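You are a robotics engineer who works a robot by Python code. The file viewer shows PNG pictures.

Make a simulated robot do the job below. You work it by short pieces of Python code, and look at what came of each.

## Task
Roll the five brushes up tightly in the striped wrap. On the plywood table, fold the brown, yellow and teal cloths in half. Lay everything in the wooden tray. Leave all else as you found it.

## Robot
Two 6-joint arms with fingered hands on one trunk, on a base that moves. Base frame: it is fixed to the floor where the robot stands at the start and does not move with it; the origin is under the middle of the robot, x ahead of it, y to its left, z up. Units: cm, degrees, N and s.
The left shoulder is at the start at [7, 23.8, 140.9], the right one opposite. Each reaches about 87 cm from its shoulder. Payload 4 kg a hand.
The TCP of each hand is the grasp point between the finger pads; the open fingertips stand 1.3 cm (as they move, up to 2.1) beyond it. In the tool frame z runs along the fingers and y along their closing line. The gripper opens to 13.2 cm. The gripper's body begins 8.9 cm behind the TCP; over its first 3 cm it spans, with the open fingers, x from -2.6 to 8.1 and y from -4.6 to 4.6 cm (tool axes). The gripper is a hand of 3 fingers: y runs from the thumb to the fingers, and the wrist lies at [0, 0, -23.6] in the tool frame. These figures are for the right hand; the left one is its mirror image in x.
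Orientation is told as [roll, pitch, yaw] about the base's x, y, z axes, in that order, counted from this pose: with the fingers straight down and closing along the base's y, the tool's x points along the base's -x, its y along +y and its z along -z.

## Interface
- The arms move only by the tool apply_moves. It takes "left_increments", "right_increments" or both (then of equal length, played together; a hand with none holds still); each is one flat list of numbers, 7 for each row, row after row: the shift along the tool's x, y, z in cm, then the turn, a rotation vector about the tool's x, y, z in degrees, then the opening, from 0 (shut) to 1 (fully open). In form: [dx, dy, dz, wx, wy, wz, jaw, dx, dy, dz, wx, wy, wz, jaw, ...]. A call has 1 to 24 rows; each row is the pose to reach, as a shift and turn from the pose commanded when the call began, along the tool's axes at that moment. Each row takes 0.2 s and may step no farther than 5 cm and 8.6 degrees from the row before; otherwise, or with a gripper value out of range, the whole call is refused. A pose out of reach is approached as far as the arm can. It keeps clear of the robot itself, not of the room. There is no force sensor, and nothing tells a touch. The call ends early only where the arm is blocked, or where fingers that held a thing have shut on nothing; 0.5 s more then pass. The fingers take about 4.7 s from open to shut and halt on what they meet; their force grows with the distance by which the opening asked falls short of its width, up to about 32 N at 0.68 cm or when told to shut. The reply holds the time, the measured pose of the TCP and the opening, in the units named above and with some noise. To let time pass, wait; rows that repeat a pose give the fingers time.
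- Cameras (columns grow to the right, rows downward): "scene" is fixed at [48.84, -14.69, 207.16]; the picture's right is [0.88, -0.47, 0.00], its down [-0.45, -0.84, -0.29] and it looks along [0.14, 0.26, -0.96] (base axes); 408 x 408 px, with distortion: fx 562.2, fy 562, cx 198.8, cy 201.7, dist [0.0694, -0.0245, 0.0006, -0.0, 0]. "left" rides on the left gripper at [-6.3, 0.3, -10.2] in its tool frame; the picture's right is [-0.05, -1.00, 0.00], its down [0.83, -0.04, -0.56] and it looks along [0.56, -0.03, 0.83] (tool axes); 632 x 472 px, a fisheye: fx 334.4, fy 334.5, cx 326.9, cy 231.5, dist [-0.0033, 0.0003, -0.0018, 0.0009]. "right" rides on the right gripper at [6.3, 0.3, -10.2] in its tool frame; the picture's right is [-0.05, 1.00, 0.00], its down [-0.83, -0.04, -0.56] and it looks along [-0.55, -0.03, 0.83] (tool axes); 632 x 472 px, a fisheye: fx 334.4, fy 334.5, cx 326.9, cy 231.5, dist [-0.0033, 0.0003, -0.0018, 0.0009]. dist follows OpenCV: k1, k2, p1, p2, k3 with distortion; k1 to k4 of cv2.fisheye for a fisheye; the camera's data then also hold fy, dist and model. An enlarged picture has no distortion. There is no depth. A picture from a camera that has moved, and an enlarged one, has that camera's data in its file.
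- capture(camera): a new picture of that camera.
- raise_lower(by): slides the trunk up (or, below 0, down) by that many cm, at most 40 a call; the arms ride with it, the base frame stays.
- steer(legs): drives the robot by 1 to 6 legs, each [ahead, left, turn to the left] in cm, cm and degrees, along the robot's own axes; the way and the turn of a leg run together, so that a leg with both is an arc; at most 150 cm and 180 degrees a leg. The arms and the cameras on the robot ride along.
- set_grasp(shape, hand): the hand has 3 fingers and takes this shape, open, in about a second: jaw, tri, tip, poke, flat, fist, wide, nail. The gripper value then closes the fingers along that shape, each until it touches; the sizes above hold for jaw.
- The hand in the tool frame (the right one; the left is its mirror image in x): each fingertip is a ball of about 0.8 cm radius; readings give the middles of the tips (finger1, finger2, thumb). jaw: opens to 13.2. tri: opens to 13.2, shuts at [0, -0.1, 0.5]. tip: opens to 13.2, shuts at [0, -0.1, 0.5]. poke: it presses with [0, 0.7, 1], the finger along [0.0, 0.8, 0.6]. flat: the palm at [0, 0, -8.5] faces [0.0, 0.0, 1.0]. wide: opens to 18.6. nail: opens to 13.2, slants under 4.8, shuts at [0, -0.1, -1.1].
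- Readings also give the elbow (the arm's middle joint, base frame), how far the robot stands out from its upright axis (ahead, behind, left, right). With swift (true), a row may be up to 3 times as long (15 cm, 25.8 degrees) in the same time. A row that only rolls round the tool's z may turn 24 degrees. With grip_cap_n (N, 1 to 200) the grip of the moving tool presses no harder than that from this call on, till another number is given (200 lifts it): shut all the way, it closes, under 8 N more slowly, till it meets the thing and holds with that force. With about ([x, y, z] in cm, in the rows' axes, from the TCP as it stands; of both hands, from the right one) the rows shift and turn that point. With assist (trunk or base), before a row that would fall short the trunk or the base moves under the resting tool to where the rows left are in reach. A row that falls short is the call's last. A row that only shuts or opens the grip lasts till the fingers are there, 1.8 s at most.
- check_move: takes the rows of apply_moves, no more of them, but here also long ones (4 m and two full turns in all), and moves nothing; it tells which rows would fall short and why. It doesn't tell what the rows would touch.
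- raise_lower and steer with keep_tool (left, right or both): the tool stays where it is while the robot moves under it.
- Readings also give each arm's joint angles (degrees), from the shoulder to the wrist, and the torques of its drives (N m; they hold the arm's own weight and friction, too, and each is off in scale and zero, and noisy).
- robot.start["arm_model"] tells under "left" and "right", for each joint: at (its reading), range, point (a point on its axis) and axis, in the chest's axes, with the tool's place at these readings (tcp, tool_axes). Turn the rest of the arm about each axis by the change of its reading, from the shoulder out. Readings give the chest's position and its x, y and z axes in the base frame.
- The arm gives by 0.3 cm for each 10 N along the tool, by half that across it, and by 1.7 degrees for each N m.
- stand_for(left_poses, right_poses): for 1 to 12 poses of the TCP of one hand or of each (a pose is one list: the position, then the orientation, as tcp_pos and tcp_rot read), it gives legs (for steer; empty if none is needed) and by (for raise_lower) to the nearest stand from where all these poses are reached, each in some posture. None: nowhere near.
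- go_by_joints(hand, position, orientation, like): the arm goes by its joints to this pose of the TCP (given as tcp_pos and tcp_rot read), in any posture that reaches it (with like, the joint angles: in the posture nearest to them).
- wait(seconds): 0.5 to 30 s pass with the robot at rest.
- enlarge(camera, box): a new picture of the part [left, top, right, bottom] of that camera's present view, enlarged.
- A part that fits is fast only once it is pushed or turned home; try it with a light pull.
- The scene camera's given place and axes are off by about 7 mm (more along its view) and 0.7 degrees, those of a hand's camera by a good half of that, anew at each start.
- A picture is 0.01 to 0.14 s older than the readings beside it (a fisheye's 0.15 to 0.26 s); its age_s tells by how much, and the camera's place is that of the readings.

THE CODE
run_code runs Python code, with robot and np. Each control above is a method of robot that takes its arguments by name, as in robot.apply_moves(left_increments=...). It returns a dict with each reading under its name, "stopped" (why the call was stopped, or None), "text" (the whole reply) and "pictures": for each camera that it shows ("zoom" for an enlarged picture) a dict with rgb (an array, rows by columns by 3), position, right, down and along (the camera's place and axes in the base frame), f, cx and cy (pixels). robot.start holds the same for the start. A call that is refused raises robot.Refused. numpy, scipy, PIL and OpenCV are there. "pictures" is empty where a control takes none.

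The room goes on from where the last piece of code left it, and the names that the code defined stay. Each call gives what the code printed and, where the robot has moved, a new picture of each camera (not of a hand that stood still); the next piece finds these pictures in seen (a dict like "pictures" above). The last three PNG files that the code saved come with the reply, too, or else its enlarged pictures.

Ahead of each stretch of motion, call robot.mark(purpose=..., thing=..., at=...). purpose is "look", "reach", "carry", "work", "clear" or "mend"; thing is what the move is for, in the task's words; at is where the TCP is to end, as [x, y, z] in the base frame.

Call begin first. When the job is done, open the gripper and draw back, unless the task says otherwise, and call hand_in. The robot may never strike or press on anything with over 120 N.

Request:
begin()

```text
The code runs in /workdir/runs/start0.
time: 0.0
left_tcp_pos: [50.69, 35.27, 100.97]
left_tcp_rot: [0.0, 0.0, 0.0]
left_opening: 13.2
left_shape: jaw
left_fingertips: [[-1.26, 7.42, 0.44], [1.21, 7.43, 0.52], [0.06, -7.46, 0.46]]
left_joint angles: [21.1, 20.5, 0.0, 94.3, 21.2, -115.0, 91.6]
left_joint torques: [12.14, 4.19, 0.37, 5.67, -0.05, -0.01, 0.03]
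left_elbow: [20.6, 35.0, 114.0]
right_tcp_pos: [58.02, -21.82, 92.99]
right_tcp_rot: [0.0, 0.1, 0.0]
right_opening: 13.2
right_shape: jaw
right_fingertips: [[1.17, 7.41, 0.47], [-1.26, 7.31, 0.53], [-0.08, -7.43, 0.37]]
right_joint angles: [31.1, -2.3, 0.0, 67.6, -1.9, -98.6, -89.1]
right_joint torques: [15.32, -0.87, 0.68, 4.77, -0.02, -0.01, -0.03]
right_elbow: [26.1, -22.5, 115.0]
trunk travel left (down, up): [-85.4, 8.6]
robot x, y, heading: [-0.02, 0.12, -0.1]
stands out: [62.0, 24.0, 44.0, 30.0]
chest position: [0.4, 0.07, 140.85]
chest axes: [[1.0, 0.0, -0.0029], [0.0, 1.0, -0.0005], [0.0029, 0.0005, 1.0]]
at 0 s; pictures: scene, right, left
```

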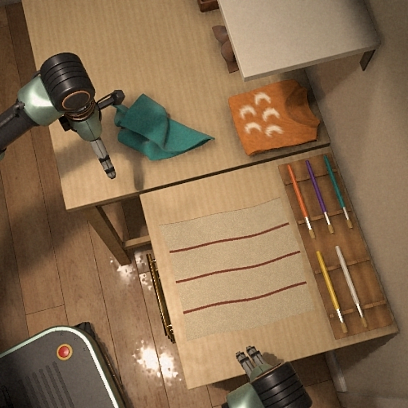

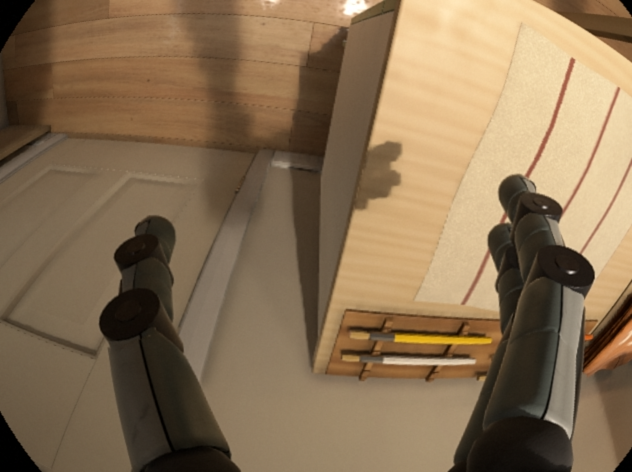

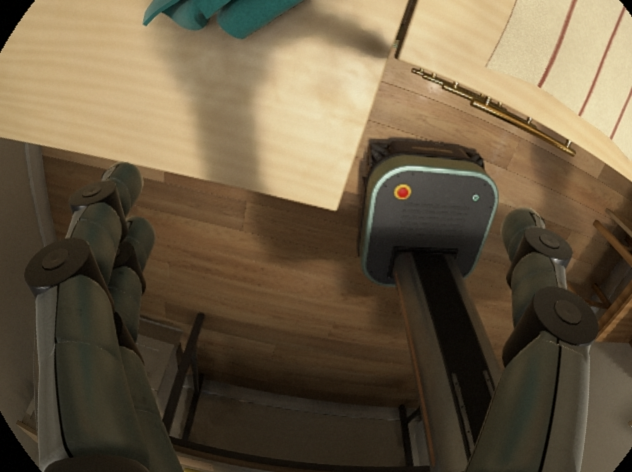

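```python
import numpy as np, cv2
from PIL import Image
print(robot.start.keys())
for k,v in robot.start['pictures'].items():
    print(k,{a:(b if a!='rgb' else b.shape) for a,b in v.items()})
print(robot.start['arm_model'])
r=robot.enlarge(camera='scene',box=[0,0,408,408])
z=r['pictures']['zoom']
print({a:(b if a!='rgb' else b.shape) for a,b in z.items()})
r=robot.enlarge(camera='scene',box=[140,140,408,408])
r=robot.enlarge(camera='scene',box=[100,0,400,200])
```

```text
dict_keys(['stopped', 'text', 'time', 'left_tcp_pos', 'left_tcp_rot', 'left_opening', 'left_shape', 'left_fingertips', 'left_joint angles', 'left_joint torques', 'left_elbow', 'right_tcp_pos', 'right_tcp_rot', 'right_opening', 'right_shape', 'right_fingertips', 'right_joint angles', 'right_joint torques', 'right_elbow', 'trunk travel left (down, up)', 'robot x, y, heading', 'stands out', 'chest position', 'chest axes', 'pictures', 'arm_model'])
scene {'position': array([ 48.84, -14.69, 207.16]), 'right': array([ 0.8827, -0.4699,  0.    ]), 'down': array([-0.4495, -0.8444, -0.2916]), 'along': array([ 0.137 ,  0.2574, -0.9566]), 'f': 562.2, 'cx': 198.8, 'cy': 201.7, 'fy': 562.0, 'dist': array([ 0.0694, -0.0245,  0.0006, -0.    ,  0.    ]), 'model': 'radial', 'age_s': 0.124, 'rgb': (408, 408, 3)}
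right {'position': array([ 51.77, -21.63, 103.21]), 'right': array([ 5.090e-02,  9.987e-01, -4.000e-04]), 'down': array([ 0.8312, -0.0422,  0.5545]), 'along': array([ 0.5537, -0.0285, -0.8322]), 'f': 334.4, 'cx': 326.9, 'cy': 231.5, 'fy': 334.5, 'dist': array([-0.0033,  0.0003, -0.0018,  0.0009]), 'model': 'fisheye', 'age_s': 0.209, 'rgb': (472, 632, 3)}
left {'position': array([ 56.91,  35.52, 111.08]), 'right': array([ 0.0527, -0.9986,  0.0012]), 'down': array([-0.8303, -0.0432,  0.5558]), 'along': array([-0.5549, -0.0303, -0.8314]), 'f': 334.4, 'cx': 326.9, 'cy': 231.5, 'fy': 334.5, 'dist': array([-0.0033,  0.0003, -0.0018,  0.0009]), 'model': 'fisheye', 'age_s': 0.213, 'rgb': (472, 632, 3)}
{'left': {'at': [21.07, 20.53, 0.0, 94.3, 21.19, -114.97, 91.64], 'range': [[-66.0, 170.0], [-23.0, 147.0], [0.0, 0.0], [2.0, 144.0], [-164.0, 164.0], [-115.0, 115.0], [-172.0, 172.0]], 'point': [[6.6, 16.72, 0.07], [6.6, 23.7, 0.07], [9.86, 27.07, -8.32], [20.26, 34.95, -26.82], [30.61, 35.73, -25.03], [50.0, 35.16, -15.88], [50.02, 35.16, -21.38]], 'axis': [[0.0, -1.0, -0.0005], [0.9321, -0.0002, 0.3622], [0.0, 0.0, 0.0], [0.127, -0.9363, -0.3274], [-0.904, 0.0265, -0.4266], [-0.0291, -0.9996, -0.0006], [-0.0049, -0.0004, 1.0]], 'slides': [False, False, False, False, False, False, False], 'tcp': [50.11, 35.17, -39.51], 'tool_axes': [[-1.0, 0.0005, -0.0049], [0.0005, 1.0, 0.0004], [0.0049, 0.0004, -1.0]]}, 'right': {'at': [31.07, -2.3, 0.0, 67.62, -1.95, -98.6, -89.1], 'range': [[-66.0, 170.0], [-23.0, 147.0], [0.0, 0.0], [2.0, 144.0], [-164.0, 164.0], [-115.0, 115.0], [-172.0, 172.0]], 'point': [[6.6, -16.86, 0.05], [6.6, -23.84, 0.05], [11.58, -23.45, -8.17], [25.76, -22.54, -25.78], [36.19, -22.27, -27.18], [57.39, -21.95, -23.88], [57.41, -21.94, -29.38]], 'axis': [[0.0, -1.0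, -0.0005], [-0.8551, 0.0003, -0.5185], [0.0, 0.0, 0.0], [0.0208, -0.9992, -0.0348], [0.9879, 0.0152, 0.1541], [0.0156, -0.9999, -0.0012], [0.0045, 0.0013, -1.0]], 'slides': [False, False, False, False, False, False, False], 'tcp': [57.49, -21.92, -47.51], 'tool_axes': [[-1.0, 0.0001, -0.0045], [0.0001, 1.0, 0.0013], [0.0045, 0.0013, -1.0]]}}
{'position': array([ 48.84, -14.69, 207.16]), 'right': array([ 0.8827, -0.4699,  0.    ]), 'down': array([-0.4495, -0.8444, -0.2916]), 'along': array([ 0.137 ,  0.2574, -0.9566]), 'f': 566.8, 'cx': 198.8, 'cy': 201.7, 'age_s': 0.124, 'rgb': (408, 408, 3)}
at 0 s; pictures: 002_zoom.png, 003_zoom.png, 004_zoom.png
```

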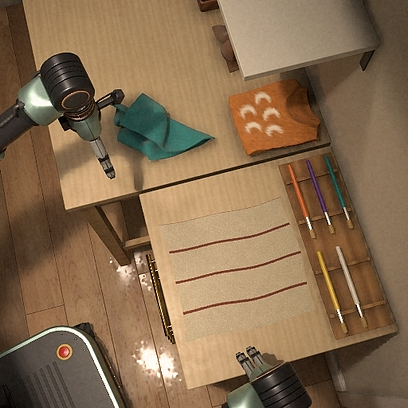

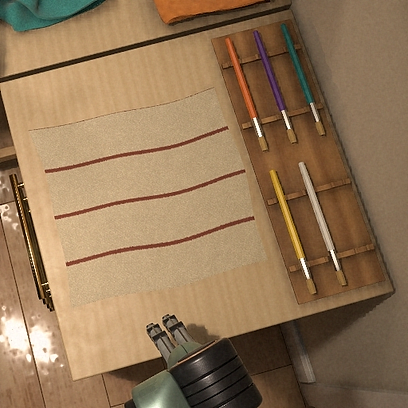

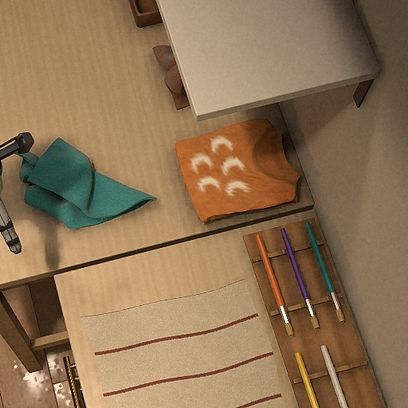

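```python
r=robot.enlarge(camera='scene',box=[170,0,270,100])
r=robot.enlarge(camera='scene',box=[100,70,220,190])
r=robot.enlarge(camera='scene',box=[260,140,408,345])
```

```text
at 0 s; pictures: 005_zoom.png, 006_zoom.png, 007_zoom.png
```

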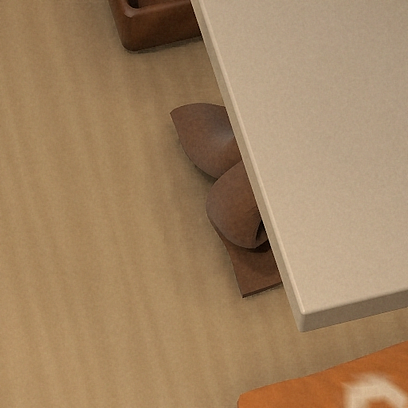

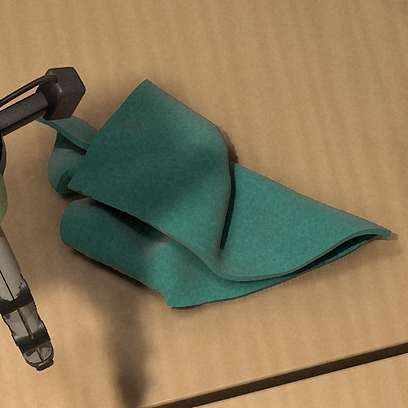

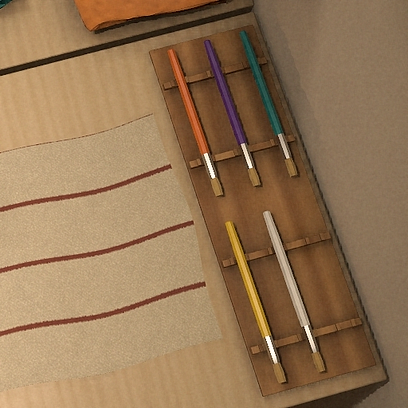

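```python
r=robot.enlarge(camera='left',box=[60,0,400,200])
r=robot.enlarge(camera='right',box=[300,0,632,400])
r=robot.enlarge(camera='right',box=[320,270,632,420])
```

```text
at 0 s; pictures: 008_zoom.png, 009_zoom.png, 010_zoom.png
```

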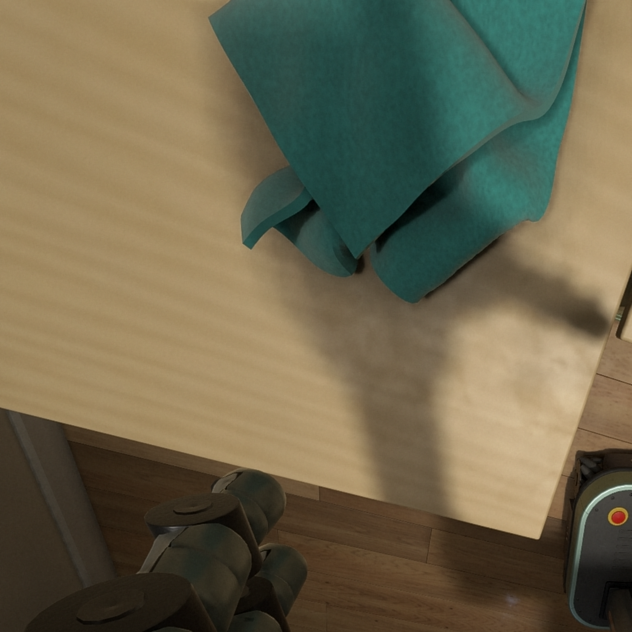

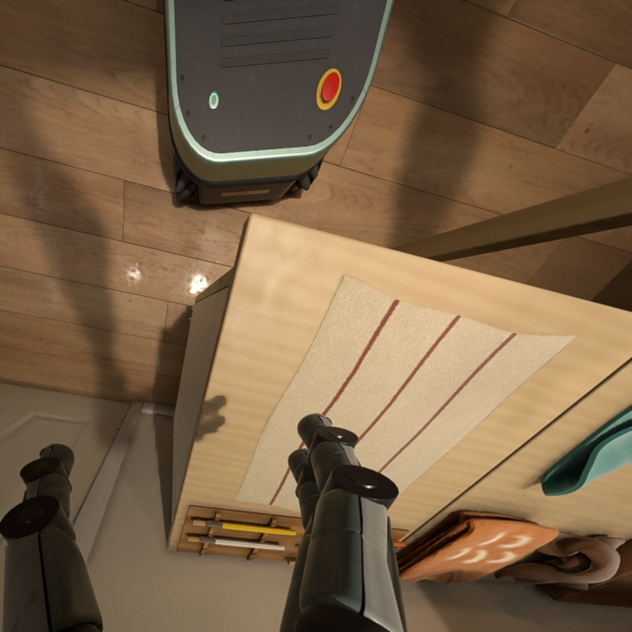

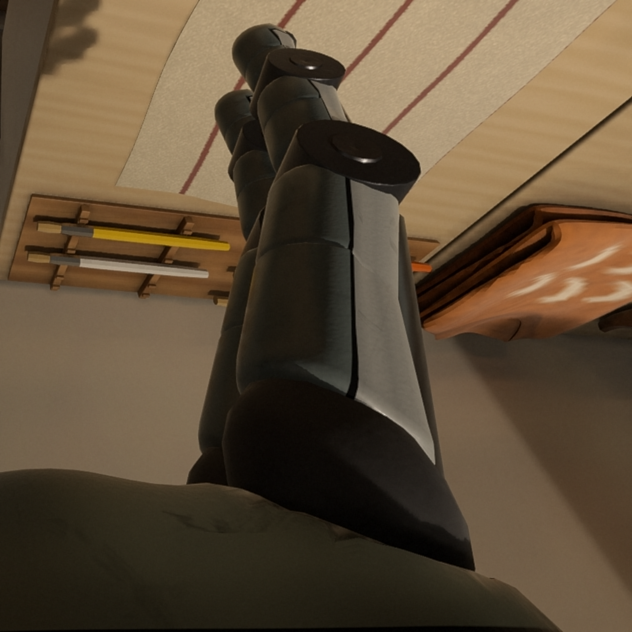

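```python
from scipy.spatial.transform import Rotation as Rot
import os, pickle
def ray(p,u,v):
    f=p['f']; fy=p.get('fy',f)
    x=(u-p['cx'])/f; y=(v-p['cy'])/fy
    m=p.get('model')
    if m=='fisheye':
        k=p['dist']; td=np.hypot(x,y); t=td
        for _ in range(20):
            t=td/(1+k[0]*t**2+k[1]*t**4+k[2]*t**6+k[3]*t**8)
        s=np.sin(t)/max(td,1e-9); d=np.array([x*s,y*s,np.cos(t)])
    elif m=='radial':
        K=np.array([[f,0,p['cx']],[0,fy,p['cy']],[0,0,1.]])
        q=cv2.undistortPoints(np.array([[[u,v]]],float),K,np.array(p['dist'],float))[0,0]
        d=np.array([q[0],q[1],1.])
    else: d=np.array([x,y,1.])
    w=d[0]*np.array(p['right'])+d[1]*np.array(p['down'])+d[2]*np.array(p['along'])
    return np.array(p['position'],float), w/np.linalg.norm(w)
def proj(p,P):
    P=np.atleast_2d(np.array(P,float))-np.array(p['position'])
    X=P@np.array(p['right']);Y=P@np.array(p['down']);Z=P@np.array(p['along'])
    f=p['f']; fy=p.get('fy',f); m=p.get('model')
    if m=='fisheye':
        k=p['dist']; r=np.hypot(X,Y); t=np.arctan2(r,Z)
        td=t*(1+k[0]*t**2+k[1]*t**4+k[2]*t**6+k[3]*t**8)
        x=X/np.maximum(r,1e-9)*td; y=Y/np.maximum(r,1e-9)*td
    elif m=='radial':
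        k1,k2,p1,p2,k3=p['dist']; a=X/Z;b=Y/Z;r2=a*a+b*b; c=1+k1*r2+k2*r2**2+k3*r2**3
        x=a*c+2*p1*a*b+p2*(r2+2*a*a); y=b*c+p1*(r2+2*b*b)+2*p2*a*b
    else: x=X/Z;y=Y/Z
    return np.stack([x*f+p['cx'],y*fy+p['cy']],-1)
def onz(p,u,v,z):
    o,d=ray(p,u,v); return o+d*(z-o[2])/d[2]
def tri(*obs):
    A=np.zeros((3,3));b=np.zeros(3);R=[]
    for p,u,v in obs:
        o,d=ray(p,u,v);M=np.eye(3)-np.outer(d,d);A+=M;b+=M@o;R.append((o,M))
    P=np.linalg.solve(A,b)
    return P,[round(float(np.linalg.norm(M@(P-o))),2) for o,M in R]
def ortho(p,z,x0,x1,y0,y1,s=10,name=None,grid=5):
    # top view: image up=+x, left=+y
    xs=np.arange(x1,x0,-1/s); ys=np.arange(y1,y0,-1/s)
    X,Y=np.meshgrid(xs,ys,indexing='ij')
    P=np.stack([X.ravel(),Y.ravel(),np.full(X.size,z)],1)
    uv=proj(p,P).astype(np.float32).reshape(len(xs),len(ys),2)
    bad=(((P-np.array(p['position']))@np.array(p['along']))<=0).reshape(X.shape) if p.get('model')!='fisheye' else np.zeros(X.shape,bool)
    im=cv2.remap(np.ascontiguousarray(p['rgb']),uv[...,0],uv[...,1],cv2.INTER_CUBIC); im[bad]=0
    im=im.copy()
    if grid:
        ov=im.copy()
        for x in np.arange(np.ceil(x0/grid)*grid,x1,grid):
            r=int(round((x1-x)*s)); cv2.line(ov,(0,r),(im.shape[1],r),(0,255,255),1)
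        for y in np.arange(np.ceil(y0/grid)*grid,y1,grid):
            c=int(round((y1-y)*s)); cv2.line(ov,(c,0),(c,im.shape[0]),(0,255,255),1)
        im=cv2.addWeighted(ov,0.25,im,0.75,0)
        for x in np.arange(np.ceil(x0/grid)*grid,x1,grid):
            r=int(round((x1-x)*s)); cv2.putText(im,'%g'%x,(2,r-2),0,0.4,(255,255,255),1)
        for y in np.arange(np.ceil(y0/grid)*grid,y1,grid):
            c=int(round((y1-y)*s)); cv2.putText(im,'%g'%y,(c+2,12),0,0.4,(255,255,255),1)
    if name: Image.fromarray(im).save(name)
    return im
S0=robot.start['pictures']
np.set_printoptions(precision=2,suppress=True,linewidth=160)
sc,ri,le=S0['scene'],S0['right'],S0['left']
print('wrap near right',tri((sc,178,343),(ri,522,21)))
print('wrap far right',tri((sc,316,313),(ri,415,301)))
print('stripe near right',tri((sc,183,313),(ri,573,59)))
print('stripe near mid',tri((sc,176,282),(ri,618,88)))
print('stripe far right',tri((sc,306,283),(ri,464,304)))
print('cab near right corner',tri((sc,188,389),(ri,403,-5)))
print('cab far right corner',tri((sc,399,331),(ri,313,373)))
print('plywood near right corner',tri((sc,66,209),(le,338,210)))
print('wrap near left',tri((sc,159,225),(le,487,67)))
print('stripe near left',tri((sc,169,252),(le,541,87)))
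```

```text
wrap near right (array([48.72, -6.63, 78.44]), [0.88, 0.88])
wrap far right (array([ 77.69, -14.52,  78.96]), [1.04, 1.04])
stripe near right (array([51.82, -1.6 , 79.33]), [0.02, 0.02])
stripe near mid (array([53.52,  5.38, 78.74]), [0.1, 0.1])
stripe far right (array([79.33, -8.05, 78.51]), [0.76, 0.76])
cab near right corner (array([ 46.7 , -15.72,  73.69]), [1.59, 1.59])
cab far right corner (array([ 92.63, -26.51,  77.56]), [0.83, 0.83])
plywood near right corner (array([38.51, 33.15, 78.89]), [0.17, 0.17])
wrap near left (array([56.08, 19.28, 78.53]), [0.19, 0.19])
stripe near left (array([55.32, 12.32, 78.83]), [0.06, 0.06])
at 0 s; pictures: none, as the robot has not moved
```

```python
im=ortho(sc,78.7,25,125,-45,85,s=7,name='o1.png',grid=10)
im=ortho(ri,78.7,25,125,-45,85,s=7,name='o2.png',grid=10)
im=ortho(le,78.7,-25,75,-15,125,s=7,name='o3.png',grid=10)
```

```text
at 0 s; pictures: o1.png, o2.png, o3.png
```

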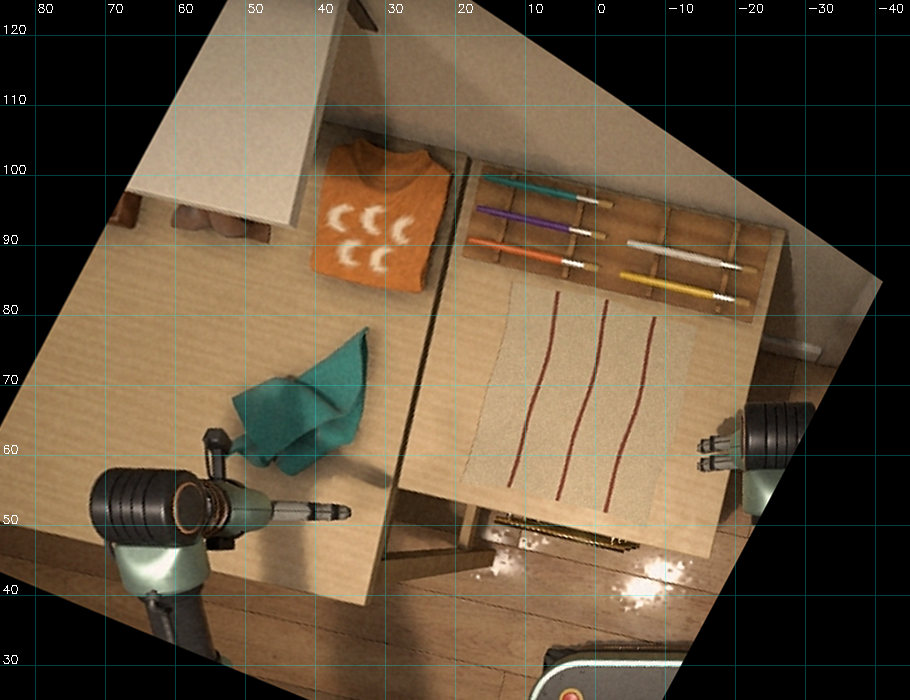

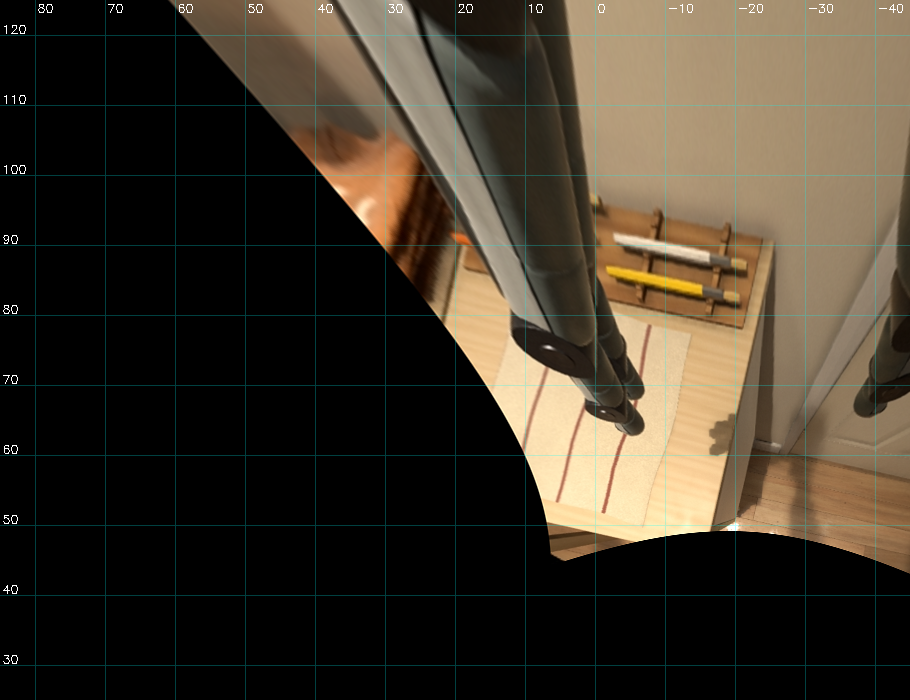

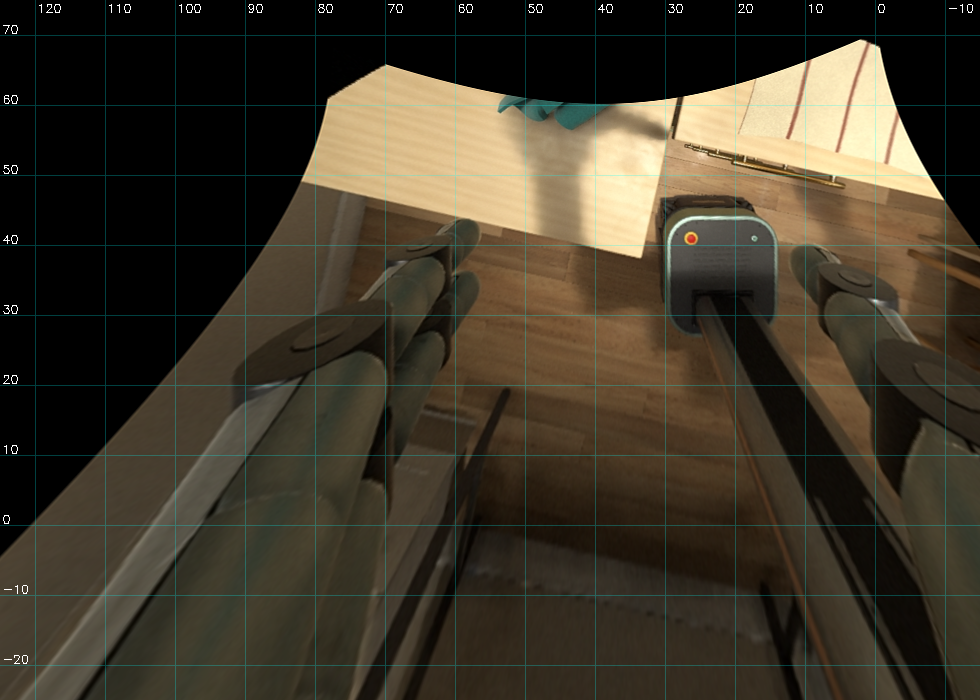

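```python
r=robot.enlarge(camera='right',box=[500,250,632,400]); zA=r['pictures']['zoom']
r=robot.enlarge(camera='left',box=[0,0,260,260]); zB=r['pictures']['zoom']
r=robot.enlarge(camera='left',box=[0,200,400,472]); zC=r['pictures']['zoom']
```

```text
at 0 s; pictures: 011_zoom.png, 012_zoom.png, 013_zoom.png
```

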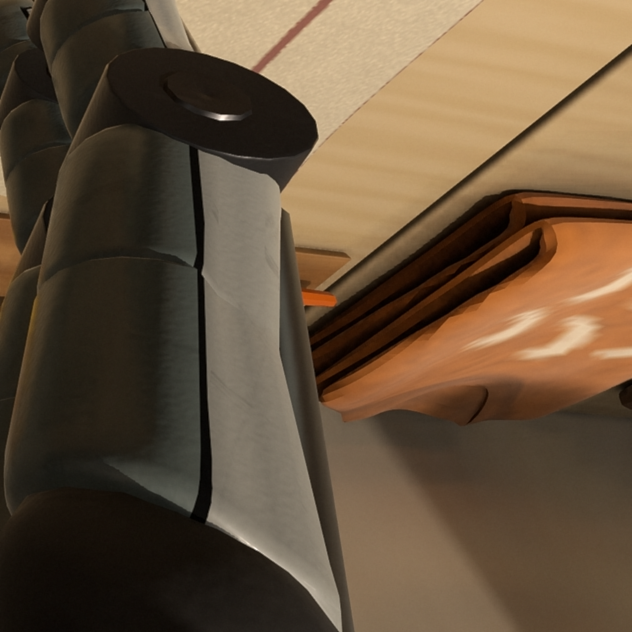

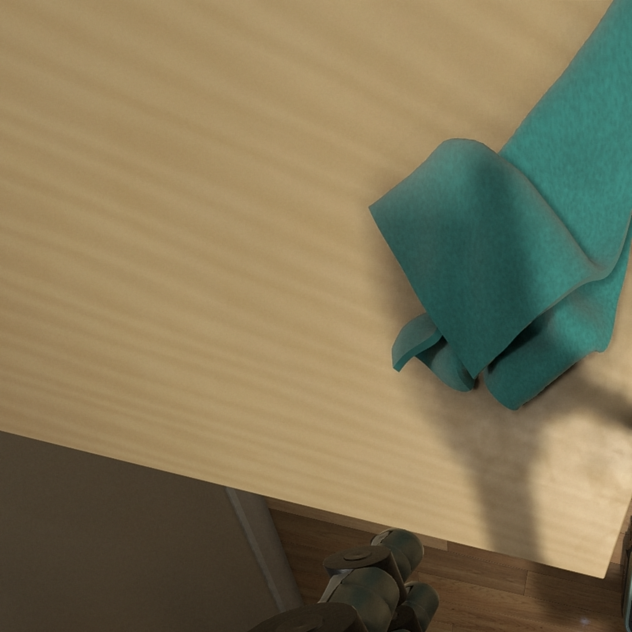

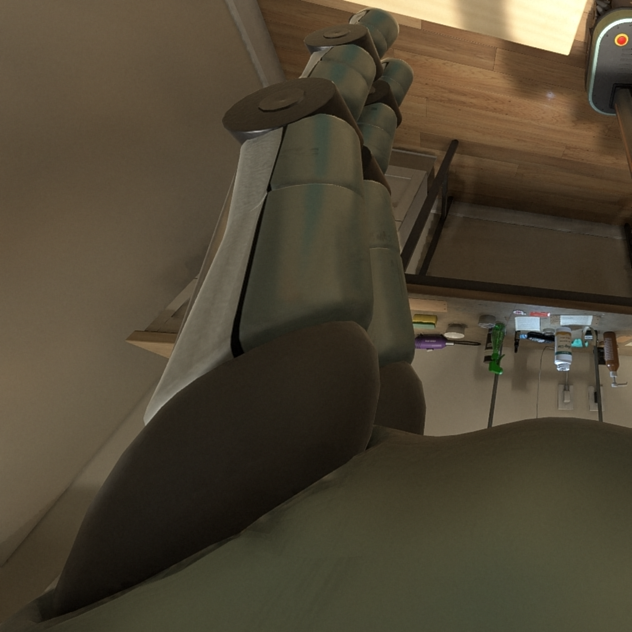

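```python
a=onz(le,10,139,78.8);b=onz(le,338,210,78.8);c=onz(le,394,58,78.8)
print(a,b,c,np.degrees(np.arctan2(*(a-b)[1::-1]))-90,np.degrees(np.arctan2(*(c-b)[1::-1])))
a=onz(sc,66,209,78.8);b=onz(sc,330,144,78.8);print(a,b,np.degrees(np.arctan2(*(b-a)[1::-1])))
a=onz(sc,188,389,78.8);b=onz(sc,399,331,78.8);print(a,b,np.degrees(np.arctan2(*(b-a)[1::-1])))
TH=-12.8
Rt=Rot.from_euler('z',TH,degrees=True).as_matrix()
def T2B(p): return Rt@np.array(p,float)
def B2T(p): return (Rt.T@np.array(p,float).T).T
print('left wall floor',B2T(onz(le,45,150,0)),B2T(onz(le,55,230,0)))
print('bench leg',B2T(onz(le,201,315,0)),B2T(onz(le,183,380,0)))
for n,(u,v) in dict(cabNR=(188,389),cabFR=(399,331),cabNL=(139,194),tabNR=(66,209),tabFR=(330,144),wNL=(159,225),wNR=(180,341),wFR=(316,313),wFL=(280,197)).items(): print(n,B2T(onz(sc,u,v,78.7)))
print('handle',B2T(tri((sc,171,343),(le,575,152))[0]),tri((sc,171,343),(le,575,152))[1])
def camT(p):
    q=dict(p)
    for k in ('position','right','down','along'): q[k]=Rt.T@np.array(p[k],float)
    return q
im=ortho(camT(sc),78.7,25,105,-15,100,s=8,name='o1.png',grid=5)
```

```text
[48.56 79.29 78.8 ] [38.31 33.26 78.8 ] [55.2 29.1 78.8] -12.55620775021545 -13.834181989005897
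[38.61 33.04 78.8 ] [102.59  17.8   78.8 ] -13.397445716479247
[ 45.37 -16.26  78.8 ] [ 92.2  -27.23  78.8 ] -13.189451155987634
left wall floor [-15.84 160.74   0.  ] [-61.21 162.83   0.  ]
bench leg [-92.2   75.92   0.  ] [-171.22   89.63    0.  ]
cabNR [47.84 -5.8  78.7 ]
cabFR [95.98 -6.13 78.7 ]
cabNL [47.84 39.91 78.7 ]
tabNR [30.32 40.8  78.7 ]
tabFR [96.13 40.12 78.7 ]
wNL [50.6 31.2 78.7]
wNR [48.69  4.29 78.7 ]
wFR [79.65  2.22 78.7 ]
wFL [80.21 30.31 78.7 ]
handle [46.23  5.02 68.58] [0.11, 0.11]
at 0 s; pictures: o1.png
```

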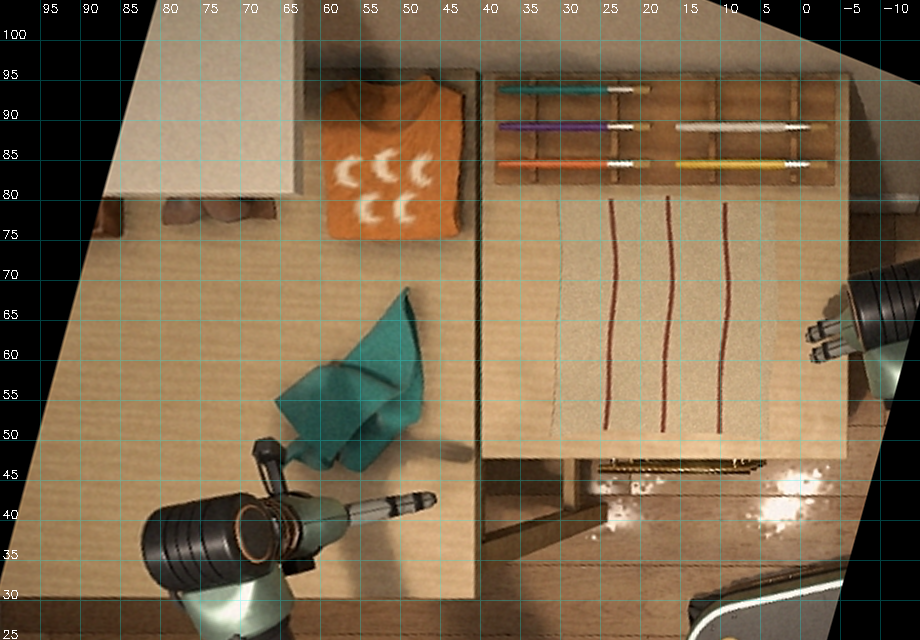

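```python
P,e=tri((sc,64,351),(le,402,191));print('estop',P,e)
for z in (P[2]-3,):
    print([onz(le,u,v,z) for u,v in [(362,240),(367,180),(430,157),(497,195),(490,235),(385,282)]])
print('wheels',onz(le,369,145,10),onz(le,483,155,10),onz(le,360,215,10))
for z in (120,125,130,135,140): print(z,B2T(onz(sc,380,40,z)),B2T(onz(sc,244,78,z)),B2T(onz(sc,363,71,z-12)))
print('leg foot',B2T(onz(sc,124,265,0)), 'cab base',B2T(onz(sc,134,262,0)))
R0=np.diag([-1.,1,-1])
def rpy2R(r): return Rot.from_euler('xyz',r,degrees=True).as_matrix()@R0
def R2rpy(R): return Rot.from_matrix(R@R0.T).as_euler('xyz',degrees=True)
def ori(yaw=-90,fwd=0,side=0):
    # table frame: yaw about z first, then fingers lean to +v by side, then lean to +u by fwd
    return Rot.from_euler('y',-fwd,degrees=True).as_matrix()@Rot.from_euler('x',side,degrees=True).as_matrix()@Rot.from_euler('z',yaw,degrees=True).as_matrix()@R0
def pose6(p,R): return list(T2B(p))+list(R2rpy(Rt@R))
print(ori(-90,25))
for fwd in (15,25,35):
    r=robot.stand_for(left_poses=[pose6([93,28,81],ori(-90,fwd)),pose6([57,20,80],ori(-90,0))],right_poses=[pose6([88.5,6,81],ori(-90,fwd)),pose6([57,14,80],ori(-90,0))])
    print(fwd,r['text'] if r else r)
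```

```text
estop [15.09 11.22 25.3 ] [0.13, 0.13]
[array([-5.08, 20.67, 22.3 ]), array([16.38, 21.51, 22.3 ]), array([25.2 ,  3.75, 22.3 ]), array([ 14.83, -22.35,  22.3 ]), array([ -0.85, -24.9 ,  22.3 ]), array([-23.24,  10.09,  22.3 ])]
wheels [23.13 20.23 10.  ] [ 23.75 -19.99  10.  ] [-2.94 20.52 10.  ]
120 [ 96.33  42.42 120.  ] [ 71.29  41.69 120.  ] [ 97.03  43.12 108.  ]
125 [ 93.72  39.79 125.  ] [ 70.12  39.09 125.  ] [ 94.7   40.77 113.  ]
130 [ 91.11  37.15 130.  ] [ 68.95  36.5  130.  ] [ 92.37  38.42 118.  ]
135 [ 88.51  34.52 135.  ] [ 67.78  33.91 135.  ] [ 90.05  36.07 123.  ]
140 [ 85.9   31.88 140.  ] [ 66.61  31.32 140.  ] [ 87.72  33.72 128.  ]
leg foot [34.18 40.99  0.  ] cab base [38.02 41.11  0.  ]
[[-0.    0.91  0.42]
 [ 1.    0.    0.  ]
 [-0.    0.42 -0.91]]
15 legs: None
by: None
25 legs: None
by: None
35 legs: None
by: None
at 0 s; pictures: scene
```

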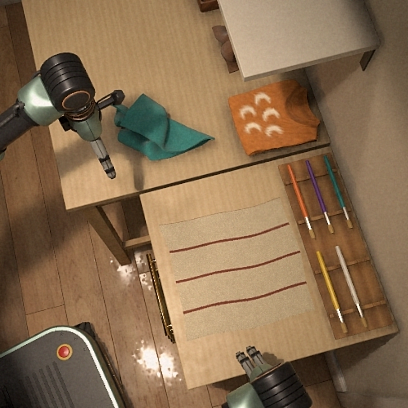

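```python
from scipy.optimize import least_squares
AM=robot.start['arm_model']
def fk(h,q,pts=False):
    m=AM[h]; R=np.eye(3); t=np.zeros(3); P=[]
    for i in range(7):
        a=np.array(m['axis'][i],float); c=np.array(m['point'][i],float)
        P.append(R@c+t)
        if i==2: continue
        Ri=Rot.from_rotvec(a/np.linalg.norm(a)*np.radians(q[i]-m['at'][i])).as_matrix()
        t=t+R@(c-Ri@c); R=R@Ri
    p=R@np.array(m['tcp'])+t; Rr=R@np.array(m['tool_axes']).T
    return (p,Rr,np.array(P)) if pts else (p,Rr)
IDX=[0,1,3,4,5,6]
def ik(h,p,R,q0=None):
    m=AM[h]; lo=np.array([m['range'][i][0] for i in IDX]); hi=np.array([m['range'][i][1] for i in IDX])
    if q0 is None: q0=[35,10,0,70,0,-90,0]
    def full(x): q=np.zeros(7); q[IDX]=x; return q
    def res(x):
        pp,RR=fk(h,full(x)); return np.r_[pp-p,30*Rot.from_matrix(RR@R.T).as_rotvec()]
    s=least_squares(res,np.clip(np.array(q0,float)[IDX],lo+.1,hi-.1),bounds=(lo,hi),xtol=1e-4,ftol=1e-5)
    return full(s.x),float(np.linalg.norm(s.fun))
def ikT(h,p,R,base,zc,q0=None):
    # base=(u,v,heading relative to table)
    Rb=Rot.from_euler('z',base[2],degrees=True).as_matrix()
    c=np.array([base[0],base[1],0])+Rb@np.array([0.4,0,zc])
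    q,e=ik(h,Rb.T@(np.array(p,float)-c),Rb.T@R,q0)
    el=Rb@fk(h,q,True)[2][3]+c
    return q,e,el
for zc in (141,130,122,115):
  for bu in (16,20):
    print('zc',zc,'bu',bu)
    for h,p,R in [('left',[93,28,81],ori(-90,25)),('left',[93,28,81],ori(-90,35)),('right',[88.5,6,81],ori(-90,20)),('right',[84,6,81],ori(-90,10)),('left',[57,18,80],ori(-90,0)),('left',[52,25,80],ori(-90,0)),('left',[57,25,80],ori(-90,-30)),('left',[57,25,80],ori(-90,50))]:
        q,e,el=ikT(h,p,R,(bu,16,0),zc); print('  ',h,p,q.round(0),round(e,2),el.round(0))
```

```text
zc 141 bu 16
   left [93, 28, 81] [ 50.  -9.   0.  11. -13. -32.  14.] 7.87 [ 49.  35. 123.]
   left [93, 28, 81] [ 48.  -9.   0.  11. -20. -23.  21.] 6.48 [ 48.  35. 122.]
   right [88.5, 6, 81] [ 50. -11.   0.  11. -14. -38.  16.] 5.71 [ 49.  -2. 123.]
   right [84, 6, 81] [ 51. -11.   0.  11. -11. -48.  14.] 4.6 [ 49.  -1. 123.]
   left [57, 18, 80] [  7. -23.   0.  68. -20. -78.   8.] 3.47 [ 30.  27. 112.]
   left [52, 25, 80] [ -8. -23.   0.  88. -22. -81.   1.] 0.64 [ 22.  27. 111.]
   left [57, 25, 80] [ 33. -14.   0.  30.  -6. -94.  12.] 0.0 [ 42.  32. 117.]
   left [57, 25, 80] [-26. -23.   0.  86. -32. -10.   9.] 0.07 [ 13.  27. 113.]
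zc 141 bu 20
   left [93, 28, 81] [ 49. -10.   0.  11. -15. -33.  16.] 4.82 [ 53.  34. 123.]
   left [93, 28, 81] [ 46. -10.   0.  11. -24. -23.  24.] 3.43 [ 52.  34. 121.]
   right [88.5, 6, 81] [ 48. -12.   0.  11. -16. -39.  18.] 2.77 [ 53.  -1. 123.]
   right [84, 6, 81] [ 49. -12.   0.  11. -12. -50.  15.] 1.76 [ 53.  -1. 123.]
   left [57, 18, 80] [ -0. -23.   0.  76. -19. -79.   5.] 4.86 [ 30.  27. 112.]
   left [52, 25, 80] [-15. -23.   0.  94. -21. -80.  -2.] 1.72 [ 22.  27. 112.]
   left [57, 25, 80] [  20.  -16.    0.   50.  -10. -101.   10.] 0.0 [ 40.  31. 113.]
   left [57, 25, 80] [-32. -23.   0.  88. -23.  -7.  -0.] 0.62 [ 14.  27. 114.]
zc 130 bu 16
   left [93, 28, 81] [ 59. -10.   0.  11. -11. -44.  14.] 2.88 [ 52.  34. 116.]
   left [93, 28, 81] [ 56. -10.   0.  11. -17. -33.  18.] 0.91 [ 51.  34. 115.]
   right [88.5, 6, 81] [ 59. -12.   0.  11. -12. -51.  16.] 0.87 [ 51.  -1. 117.]
   right [84, 6, 81] [ 60. -13.   0.  11.  -9. -62.  14.] 0.09 [ 52.  -1. 117.]
   left [57, 18, 80] [  7. -23.   0.  88. -15. -99.   2.] 7.15 [ 30.  27. 101.]
   left [52, 25, 80] [  -7.  -23.    0.  107.  -19. -101.   -6.] 4.11 [ 22.  27. 100.]
   left [57, 25, 80] [  25.  -18.    0.   59.  -11. -115.   10.] 2.25 [ 39.  30. 104.]
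   left [57, 25, 80] [-33. -23.   0. 110.   5. -28. -27.] 4.53 [ 10.  27. 104.]
zc 130 bu 20
   left [93, 28, 81] [ 52. -11.   0.  22. -12. -51.  13.] 0.0 [ 54.  34. 113.]
   left [93, 28, 81] [ 39. -12.   0.  43. -16. -48.  12.] 0.0 [ 49.  33. 108.]
   right [88.5, 6, 81] [ 41. -14.   0.  43. -14. -66.  11.] 0.0 [ 50.  -0. 109.]
   right [84, 6, 81] [ 39. -15.   0.  48. -13. -79.  10.] 0.0 [ 49.   0. 108.]
   left [57, 18, 80] [  -0.  -23.    0.   96.  -14. -100.   -1.] 8.55 [ 30.  27. 101.]
   left [52, 25, 80] [ -14.  -23.    0.  113.  -17. -100.   -8.] 5.2 [ 23.  27. 101.]
   left [57, 25, 80] [  14.  -21.    0.   73.  -18. -115.    6.] 3.66 [ 37.  28. 102.]
   left [57, 25, 80] [-40. -23.   0. 113.  14. -24. -36.] 5.07 [ 10.  27. 106.]
zc 122 bu 16
   left [93, 28, 81] [ 66. -11.   0.  11. -10. -53.  13.] 0.3 [ 53.  34. 112.]
   left [93, 28, 81] [ 48. -12.   0.  41. -14. -56.  11.] 0.0 [ 48.  33. 103.]
   right [88.5, 6, 81] [ 52. -14.   0.  39. -12. -72.  11.] 0.0 [ 49.  -0. 105.]
   right [84, 6, 81] [ 50. -14.   0.  44. -11. -85.  10.] 0.0 [ 49.  -0. 104.]
   left [57, 18, 80] [  11.  -23.    0.   98.  -14. -115.    0.] 9.03 [32. 27. 94.]
   left [52, 25, 80] [  -3.  -23.    0.  117.  -18. -115.   -9.] 5.91 [25. 27. 92.]
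   left [57, 25, 80] [  45.  -17.    0.   34.   -5. -115.   15.] 8.31 [ 47.  30. 103.]
   left [57, 25, 80] [-34. -23.   0. 126.   8. -44. -29.] 7.0 [ 9. 27. 96.]
zc 122 bu 20
   left [93, 28, 81] [ 46. -12.   0.  48. -12. -70.   9.] 0.0 [ 52.  33. 103.]
   left [93, 28, 81] [ 37. -13.   0.  60. -15. -63.   7.] 0.0 [48. 32. 99.]
   right [88.5, 6, 81] [ 40. -16.   0.  59. -15. -80.   8.] 0.0 [ 49.   1. 101.]
   right [84, 6, 81] [ 39. -16.   0.  62. -14. -93.   7.] 0.0 [ 49.   1. 100.]
   left [57, 18, 80] [   4.  -23.    0.  107.  -13. -115.   -3.] 10.45 [32. 27. 93.]
   left [52, 25, 80] [ -10.  -23.    0.  125.  -17. -115.  -11.] 6.99 [25. 27. 93.]
   left [57, 25, 80] [  13.  -23.    0.   80.  -21. -115.    4.] 10.19 [37. 27. 94.]
   left [57, 25, 80] [-43. -23.   0. 129.  15. -40. -35.] 7.53 [ 9. 27. 98.]
zc 115 bu 16
   left [93, 28, 81] [ 60. -11.   0.  35. -10. -71.  10.] 0.0 [ 52.  33. 102.]
   left [93, 28, 81] [ 48. -13.   0.  53. -13. -68.   8.] 0.0 [48. 33. 97.]
   right [88.5, 6, 81] [ 53. -15.   0.  50. -12. -84.   9.] 0.0 [50.  0. 99.]
   right [84, 6, 81] [ 52. -15.   0.  53. -11. -96.   9.] 0.0 [49.  0. 98.]
   left [57, 18, 80] [  12.  -23.    0.  104.  -13. -115.   -1.] 11.48 [32. 27. 87.]
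   left [52, 25, 80] [  -4.  -23.    0.  125.  -17. -115.  -11.] 9.18 [24. 27. 85.]
   left [57, 25, 80] [  69.  -17.    0.    2.    3. -113.   17.] 10.72 [ 53.  30. 107.]
   left [57, 25, 80] [-32. -23.   0. 138.   7. -59. -27.] 8.6 [10. 27. 88.]
zc 115 bu 20
   left [93, 28, 81] [ 48. -13.   0.  58. -12. -81.   7.] 0.0 [52. 32. 96.]
   left [93, 28, 81] [ 39. -15.   0.  69. -15. -74.   5.] 0.0 [49. 32. 93.]
   right [88.5, 6, 81] [ 43. -17.   0.  67. -16. -91.   7.] 0.0 [50.  2. 95.]
   right [84, 6, 81] [  43.  -17.    0.   69.  -15. -103.    6.] 0.0 [50.  2. 95.]
   left [57, 18, 80] [   2.  -23.    0.  115.  -11. -115.   -4.] 13.06 [31. 27. 86.]
   left [52, 25, 80] [ -13.  -23.    0.  134.  -14. -115.  -13.] 9.99 [23. 27. 86.]
   left [57, 25, 80] [  12.  -23.    0.   88.  -21. -115.    2.] 16.01 [36. 27. 87.]
   left [57, 25, 80] [-42. -23.   0. 143.  13. -55. -31.] 9.13 [10. 27. 91.]
at 0 s; pictures: none, as the robot has not moved
```

```python
from scipy.spatial.transform import Slerp
HS=('left','right')
ST={'r':robot.start,'cmd':{},'jaw':{'left':1.0,'right':1.0}}
def meas(h,r=None):
    r=r or ST['r']; return B2T(r[h+'_tcp_pos']), Rt.T@rpy2R(r[h+'_tcp_rot'])
def sync(hs=HS):
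    for h in hs: ST['cmd'][h]=meas(h)
sync()
def angle(A,B): return np.degrees(np.linalg.norm(Rot.from_matrix(A.T@B).as_rotvec()))
def chest(r=None):
    r=r or ST['r']; return B2T(r['chest position']), Rt.T@np.array(r['chest axes']).T
def baseT(r=None):
    x,y,hd=(r or ST['r'])['robot x, y, heading']; p=B2T([x,y,0]); return np.array([p[0],p[1],hd-TH])
def status(r=None):
    r=r or ST['r']
    print('t',r['time'],'stopped',r['stopped'],'base',baseT(r),'chest z',r['chest position'][2])
    for h in HS:
        p,R=meas(h,r); c=ST['cmd'][h]
        print(' ',h,'p',p,'err',p-c[0],'ang %.1f'%angle(R,c[1]),'open',r[h+'_opening'],'q',np.array(r[h+'_joint angles']).round(0))
def tips(h,r=None):
    r=r or ST['r']; p,R=meas(h,r); return p+np.array(r[h+'_fingertips'])@R.T
def expand(wps,step=4.0,rstep=7.5,jstep=0.045,smooth=True):
    # wps: {hand:[(p,R,opening cm or None[,rows]),...]} -> {hand:[(p,R,jaw)]}
    hs=list(wps); n=len(wps[hs[0]]); cur={h:(ST['cmd'][h][0],ST['cmd'][h][1],ST['jaw'][h]) for h in hs}
    out={h:[cur[h]] for h in hs}
    for i in range(n):
        tg={};k=1
        for h in hs:
            w=wps[h][i]
            if w is None: w=(None,None,None)
            p=cur[h][0] if w[0] is None else np.array(w[0],float); R=cur[h][1] if w[1] is None else w[1]
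            j=cur[h][2] if w[2] is None else float(np.clip(w[2]/13.2,0,1))
            tg[h]=(p,R,j)
            k=max(k,int(np.ceil(np.linalg.norm(p-cur[h][0])/step-1e-6)),int(np.ceil(angle(R,cur[h][1])/rstep-1e-6)),w[3] if len(w)>3 else 1)
        for h in hs:
            a,b=cur[h],tg[h]; rv=Rot.from_matrix(a[1].T@b[1]).as_rotvec()
            for s in range(1,k+1):
                t=s/k; out[h].append((a[0]+(b[0]-a[0])*t,a[1]@Rot.from_rotvec(rv*t).as_matrix(),a[2]+(b[2]-a[2])*t))
            cur[h]=b
    return {h:out[h][1:] for h in hs}
def ikcheck(rows,verbose=False,ch=None):
    c,Rc=ch or chest(); ok=True
    for h in rows:
        q=np.array(ST['r'][h+'_joint angles'],float); worst=0; Q=[]
        for i,(p,R,j) in enumerate(rows[h]):
            q,e=ik(h,Rc.T@(p-c),Rc.T@R,q); Q.append(q)
            if e>0.15: ok=False; print('  IK',h,i,p,round(e,2),q.round(0))
        Q=np.array(Q)
        if verbose: print('  ',h,'qmin',Q.min(0).round(0),'qmax',Q.max(0).round(0))
    return ok
def incs(h,rows):
    p0,R0_=ST['cmd'][h]; L=[]
    for p,R,j in rows:
        L+=list(R0_.T@(p-p0))+list(np.degrees(Rot.from_matrix(R0_.T@R).as_rotvec()))+[j]
    return [round(float(x),4) for x in L]
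def play(rows,free=False,quiet=False,**kw):
    n=len(next(iter(rows.values()))); nc=int(np.ceil(n/24)); sz=int(np.ceil(n/nc))
    for s in range(0,n,sz):
        a={h+'_increments':incs(h,rows[h][s:s+sz]) for h in rows}
        r=robot.apply_moves(**a,**kw); ST['r']=r
        for h in rows:
            p,R,j=rows[h][s:s+sz][-1]; ST['cmd'][h]=(p,R); ST['jaw'][h]=j
        ST['pics']={k:camT(v) for k,v in r['pictures'].items()}
        if r['stopped']:
            print('STOPPED',r['stopped']); status(); sync(list(rows)); return False
    if not quiet: status()
    return True
def go(step=4.0,rstep=7.5,check=True,quiet=False,kw={},**wps):
    rows=expand(wps,step,rstep)
    if check and not ikcheck(rows): raise RuntimeError('out of reach')
    ok=play(rows,quiet=quiet,**kw)
    if not ok: raise RuntimeError('stopped')
def cap(c): return camT(robot.capture(camera=c)['pictures'][c])
def zoom(c,box): return camT(robot.enlarge(camera=c,box=[int(b) for b in box])['pictures']['zoom'])
def mark(purpose,thing,p): robot.mark(purpose=purpose,thing=thing,at=[round(float(x),1) for x in T2B(p)])
Rz=lambda a: Rot.from_euler('z',a,degrees=True).as_matrix()
Rb=Rz(-TH)
pl=B2T([49,14,103]); pr=B2T([49,-14,103]); Rr=Rb@ori(-90,20)
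rows=expand(dict(left=[(pl,Rr,3.0,19)],right=[(pr,Rr,3.0,19)]))
print(len(rows['left']),ikcheck(rows,True))
print(robot.check_move(left_increments=incs('left',rows['left']),right_increments=incs('right',rows['right']))['text'])
```

```text
IK left 2 [ 42.1   42.29 101.29] 0.2 [  19.   14.    0.   99.   13. -115.   77.]
  IK left 3 [ 42.26  41.18 101.4 ] 0.22 [  18.   12.    0.  101.   10. -115.   72.]
  IK left 4 [ 42.42  40.07 101.5 ] 0.17 [  18.    9.    0.  103.    7. -115.   67.]
  IK left 17 [ 44.52  25.62 102.89] 0.63 [   6.  -23.    0.  116.  -23. -101.   -5.]
  IK left 18 [ 44.68  24.51 103.  ] 1.33 [   6.  -23.    0.  116.  -21. -101.  -10.]
   left qmin [   6.  -23.    0.   95.  -24. -115.  -10.] qmax [  21.   18.    0.  116.   18. -101.   87.]
  IK right 17 [ 51.44  -3.09 102.47] 0.48 [   6.  -23.    0.  115.  -21. -100.  -14.]
  IK right 18 [ 50.88  -2.8  103.  ] 1.33 [   6.  -23.    0.  116.  -21. -101.  -10.]
   right qmin [   6.  -23.    0.   70.  -21. -103.  -84.] qmax [ 30.  -3.   0. 116.  -1. -99. -10.]
19 False
left hand would fall short: row 13, 14, 15, 16, 17, 18, 19 (row 13: the arm would meet the robot's body; short by 0.8 cm and 4.0 degrees; no clear posture reaches the last pose from here; it does with the base -7.1 cm ahead and -7.1 to the left; it does with the tool turned by [-20.0, -21.0, -7.0] degrees about the base axes; with assist the robot looks for a place from which the rows are in reach)
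right hand would fall short: row 12, 13, 14, 15, 16, 17, 18, 19 (row 12: the arm would meet the robot's body; short by 0.7 cm and 4.0 degrees; no clear posture reaches the last pose from here; it does with the base 0.0 cm ahead and 10.0 to the left; it does with the tool turned by [28.0, 0.0, 10.0] degrees about the base axes; with assist the robot looks for a place from which the rows are in reach)
left fingertips at the last pose, as now bent (base frame): [[56.0, 12.8, 105.2], [56.0, 15.2, 105.2], [42.0, 14.0, 100.2]]
right fingertips at the last pose, as now bent (base frame): [[56.0, -12.9, 105.2], [56.0, -15.3, 105.2], [42.0, -14.1, 100.1]]
at 0 s; pictures: scene
```

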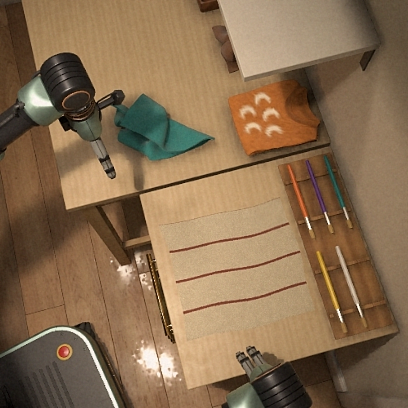

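```python
import re
def short_rows(txt,h):
    m=re.search(h+r' hand would fall short: row ([\d, ]+)(.*)',txt)
    return ([int(x) for x in m.group(1).replace(' ','').strip(',').split(',')],m.group(2)) if m else ([], '')
c,Rc=chest()
for j4 in (30,60,90):
    for j1 in (-10,0,10,20,30,40,50,60):
        rows=[]
        for j2 in range(0,-24,-1):
            p,R=fk('right',[j1,j2,0,j4,j2,-min(j1+j4-15,100),0]); rows.append((c+Rc@p,Rc@R,1.0))
        t=robot.check_move(right_increments=incs('right',rows))['text']
        s,why=short_rows(t,'right')
        print(j4,j1,'first short j2',-(s[0]-1) if s else None,why[:60])
```

```text
30 -10 first short j2 -11 (row 12: the arm would meet the robot's body; short by 1.3 c
30 0 first short j2 -11 (row 12: the arm would meet the robot's body; short by 1.2 c
30 10 first short j2 -11 (row 12: the arm would meet the robot's body; short by 1.5 c
30 20 first short j2 -10 (row 11: the arm would meet the robot's body; short by 0.3 c
30 30 first short j2 -14 (row 15: the arm would meet the robot's body; short by 1.3 c
30 40 first short j2 -17 (row 18: the arm would meet the robot's body; short by 1.4 c
30 50 first short j2 -19 (row 20: the arm would meet the robot's body; short by 0.8 c
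30 60 first short j2 -21 (row 22: the arm would meet the robot's body; short by 0.6 c
60 -10 first short j2 -11 (row 12: the arm would meet the robot's body; short by 1.0 c
60 0 first short j2 -11 (row 12: the arm would meet the robot's body; short by 1.0 c
60 10 first short j2 -11 (row 12: the arm would meet the robot's body; short by 1.2 c
60 20 first short j2 -11 (row 12: the arm would meet the robot's body; short by 1.0 c
60 30 first short j2 -14 (row 15: the arm would meet the robot's body; short by 0.9 c
60 40 first short j2 -17 (row 18: the arm would meet the robot's body; short by 0.8 c
60 50 first short j2 -19 (row 20: the arm would meet the robot's body; short by 0.4 c
60 60 first short j2 -21 (row 22: the arm would meet the robot's body; short by 0.4 c
90 -10 first short j2 -11 (row 12: the arm would meet the robot's body; short by 0.6 c
90 0 first short j2 -11 (row 12: the arm would meet the robot's body; short by 0.6 c
90 10 first short j2 -11 (row 12: the arm would meet the robot's body; short by 0.8 c
90 20 first short j2 -11 (row 12: the arm would meet the robot's body; short by 0.6 c
90 30 first short j2 -14 (row 15: the arm would meet the robot's body; short by 0.5 c
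90 40 first short j2 -17 (row 18: the arm would meet the robot's body; short by 0.5 c
90 50 first short j2 -20 (row 21: the arm would meet the robot's body; short by 0.8 c
90 60 first short j2 -22 (row 23: the arm would meet the robot's body; short by 0.8 c
at 0 s; pictures: scene
```

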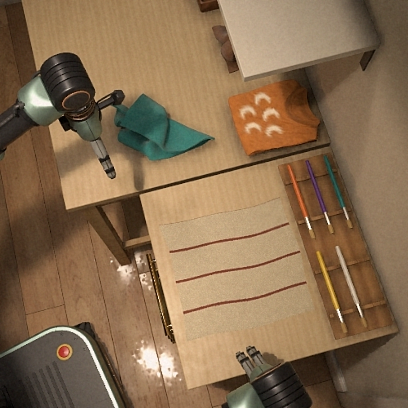

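```python
def j2min(j1): return float(np.interp(j1,[22,30,40,50,60,70],[-10,-13,-16,-18,-20,-22]))
def ikcheck(rows,verbose=False,ch=None):
    c,Rc=ch or chest(); ok=True
    for h in rows:
        q=np.array(ST['r'][h+'_joint angles'],float); Q=[]
        for i,(p,R,j) in enumerate(rows[h]):
            q,e=ik(h,Rc.T@(p-c),Rc.T@R,q); Q.append(q)
            if e>0.15 or q[1]<j2min(q[0])-0.3: ok=False; print('  IK',h,i,p,round(e,2),q.round(0))
        Q=np.array(Q)
        if verbose: print('  ',h,'qmin',Q.min(0).round(0),'qmax',Q.max(0).round(0))
    return ok
for zc in (132,128):
    for h,p,R in [('left',[93,28,81],ori(-90,30)),('left',[88.5,7,81],ori(-90,20)),('left',[84,7,81],ori(-90,15)),('left',[84,7,88],ori(-90,15)),('left',[73,17,80],ori(-90,15)),('left',[73,17,88],ori(-90,20))]:
        q,e,el=ikT(h,p,R,(20.5,-2,0),zc); print(zc,h,p,q.round(0),round(e,2),el.round(0),q[1]>j2min(q[0]))
pl=B2T([52,21,102]); Rr=Rb@ori(-90,20)
rows=expand(dict(left=[(pl,Rr,3.0,19)]))
print(ikcheck(rows,True))
print(robot.check_move(left_increments=incs('left',rows['left']))['text'])
```

```text
132 left [93, 28, 81] [ 41.   6.   0.  38.   8. -50.  -6.] 0.0 [ 51.  25. 110.] True
132 left [88.5, 7, 81] [ 42. -15.   0.  38. -15. -62.  13.] 0.0 [ 50.  14. 111.] True
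132 left [84, 7, 81] [ 33. -16.   0.  53. -16. -73.  10.] 0.0 [ 47.  13. 108.] False
132 left [84, 7, 88] [ 33. -18.   0.  66. -17. -85.   7.] 0.0 [ 47.  12. 108.] False
132 left [73, 17, 80] [  9.  -8.   0.  90.  -8. -83.   0.] 0.0 [ 35.  17. 101.] True
132 left [73, 17, 88] [  7. -10.   0. 105. -10. -92.  -3.] 0.0 [ 35.  16. 101.] False
128 left [93, 28, 81] [ 39.   7.   0.  50.   8. -59.  -5.] 0.0 [ 50.  25. 105.] True
128 left [88.5, 7, 81] [ 39. -16.   0.  49. -16. -70.  11.] 0.0 [ 49.  13. 106.] True
128 left [84, 7, 81] [ 33. -17.   0.  61. -17. -80.   8.] 0.0 [ 47.  12. 104.] False
128 left [84, 7, 88] [ 34. -19.   0.  71. -18. -91.   6.] 0.0 [ 47.  11. 105.] False
128 left [73, 17, 80] [  9.  -9.   0.  96.  -8. -90.  -1.] 0.0 [36. 17. 97.] True
128 left [73, 17, 88] [ 10. -11.   0. 109. -11. -99.  -4.] 0.0 [36. 16. 98.] False
   left qmin [  10.   -7.    0.   95.   -7. -115.   -3.] qmax [  21.   19.    0.  112.   18. -102.   87.]
True
every row is in reach
left fingertips at the last pose, as now bent (base frame): [[59.0, 19.7, 104.2], [59.0, 22.1, 104.2], [45.0, 21.0, 99.2]]
at 0 s; pictures: scene
```

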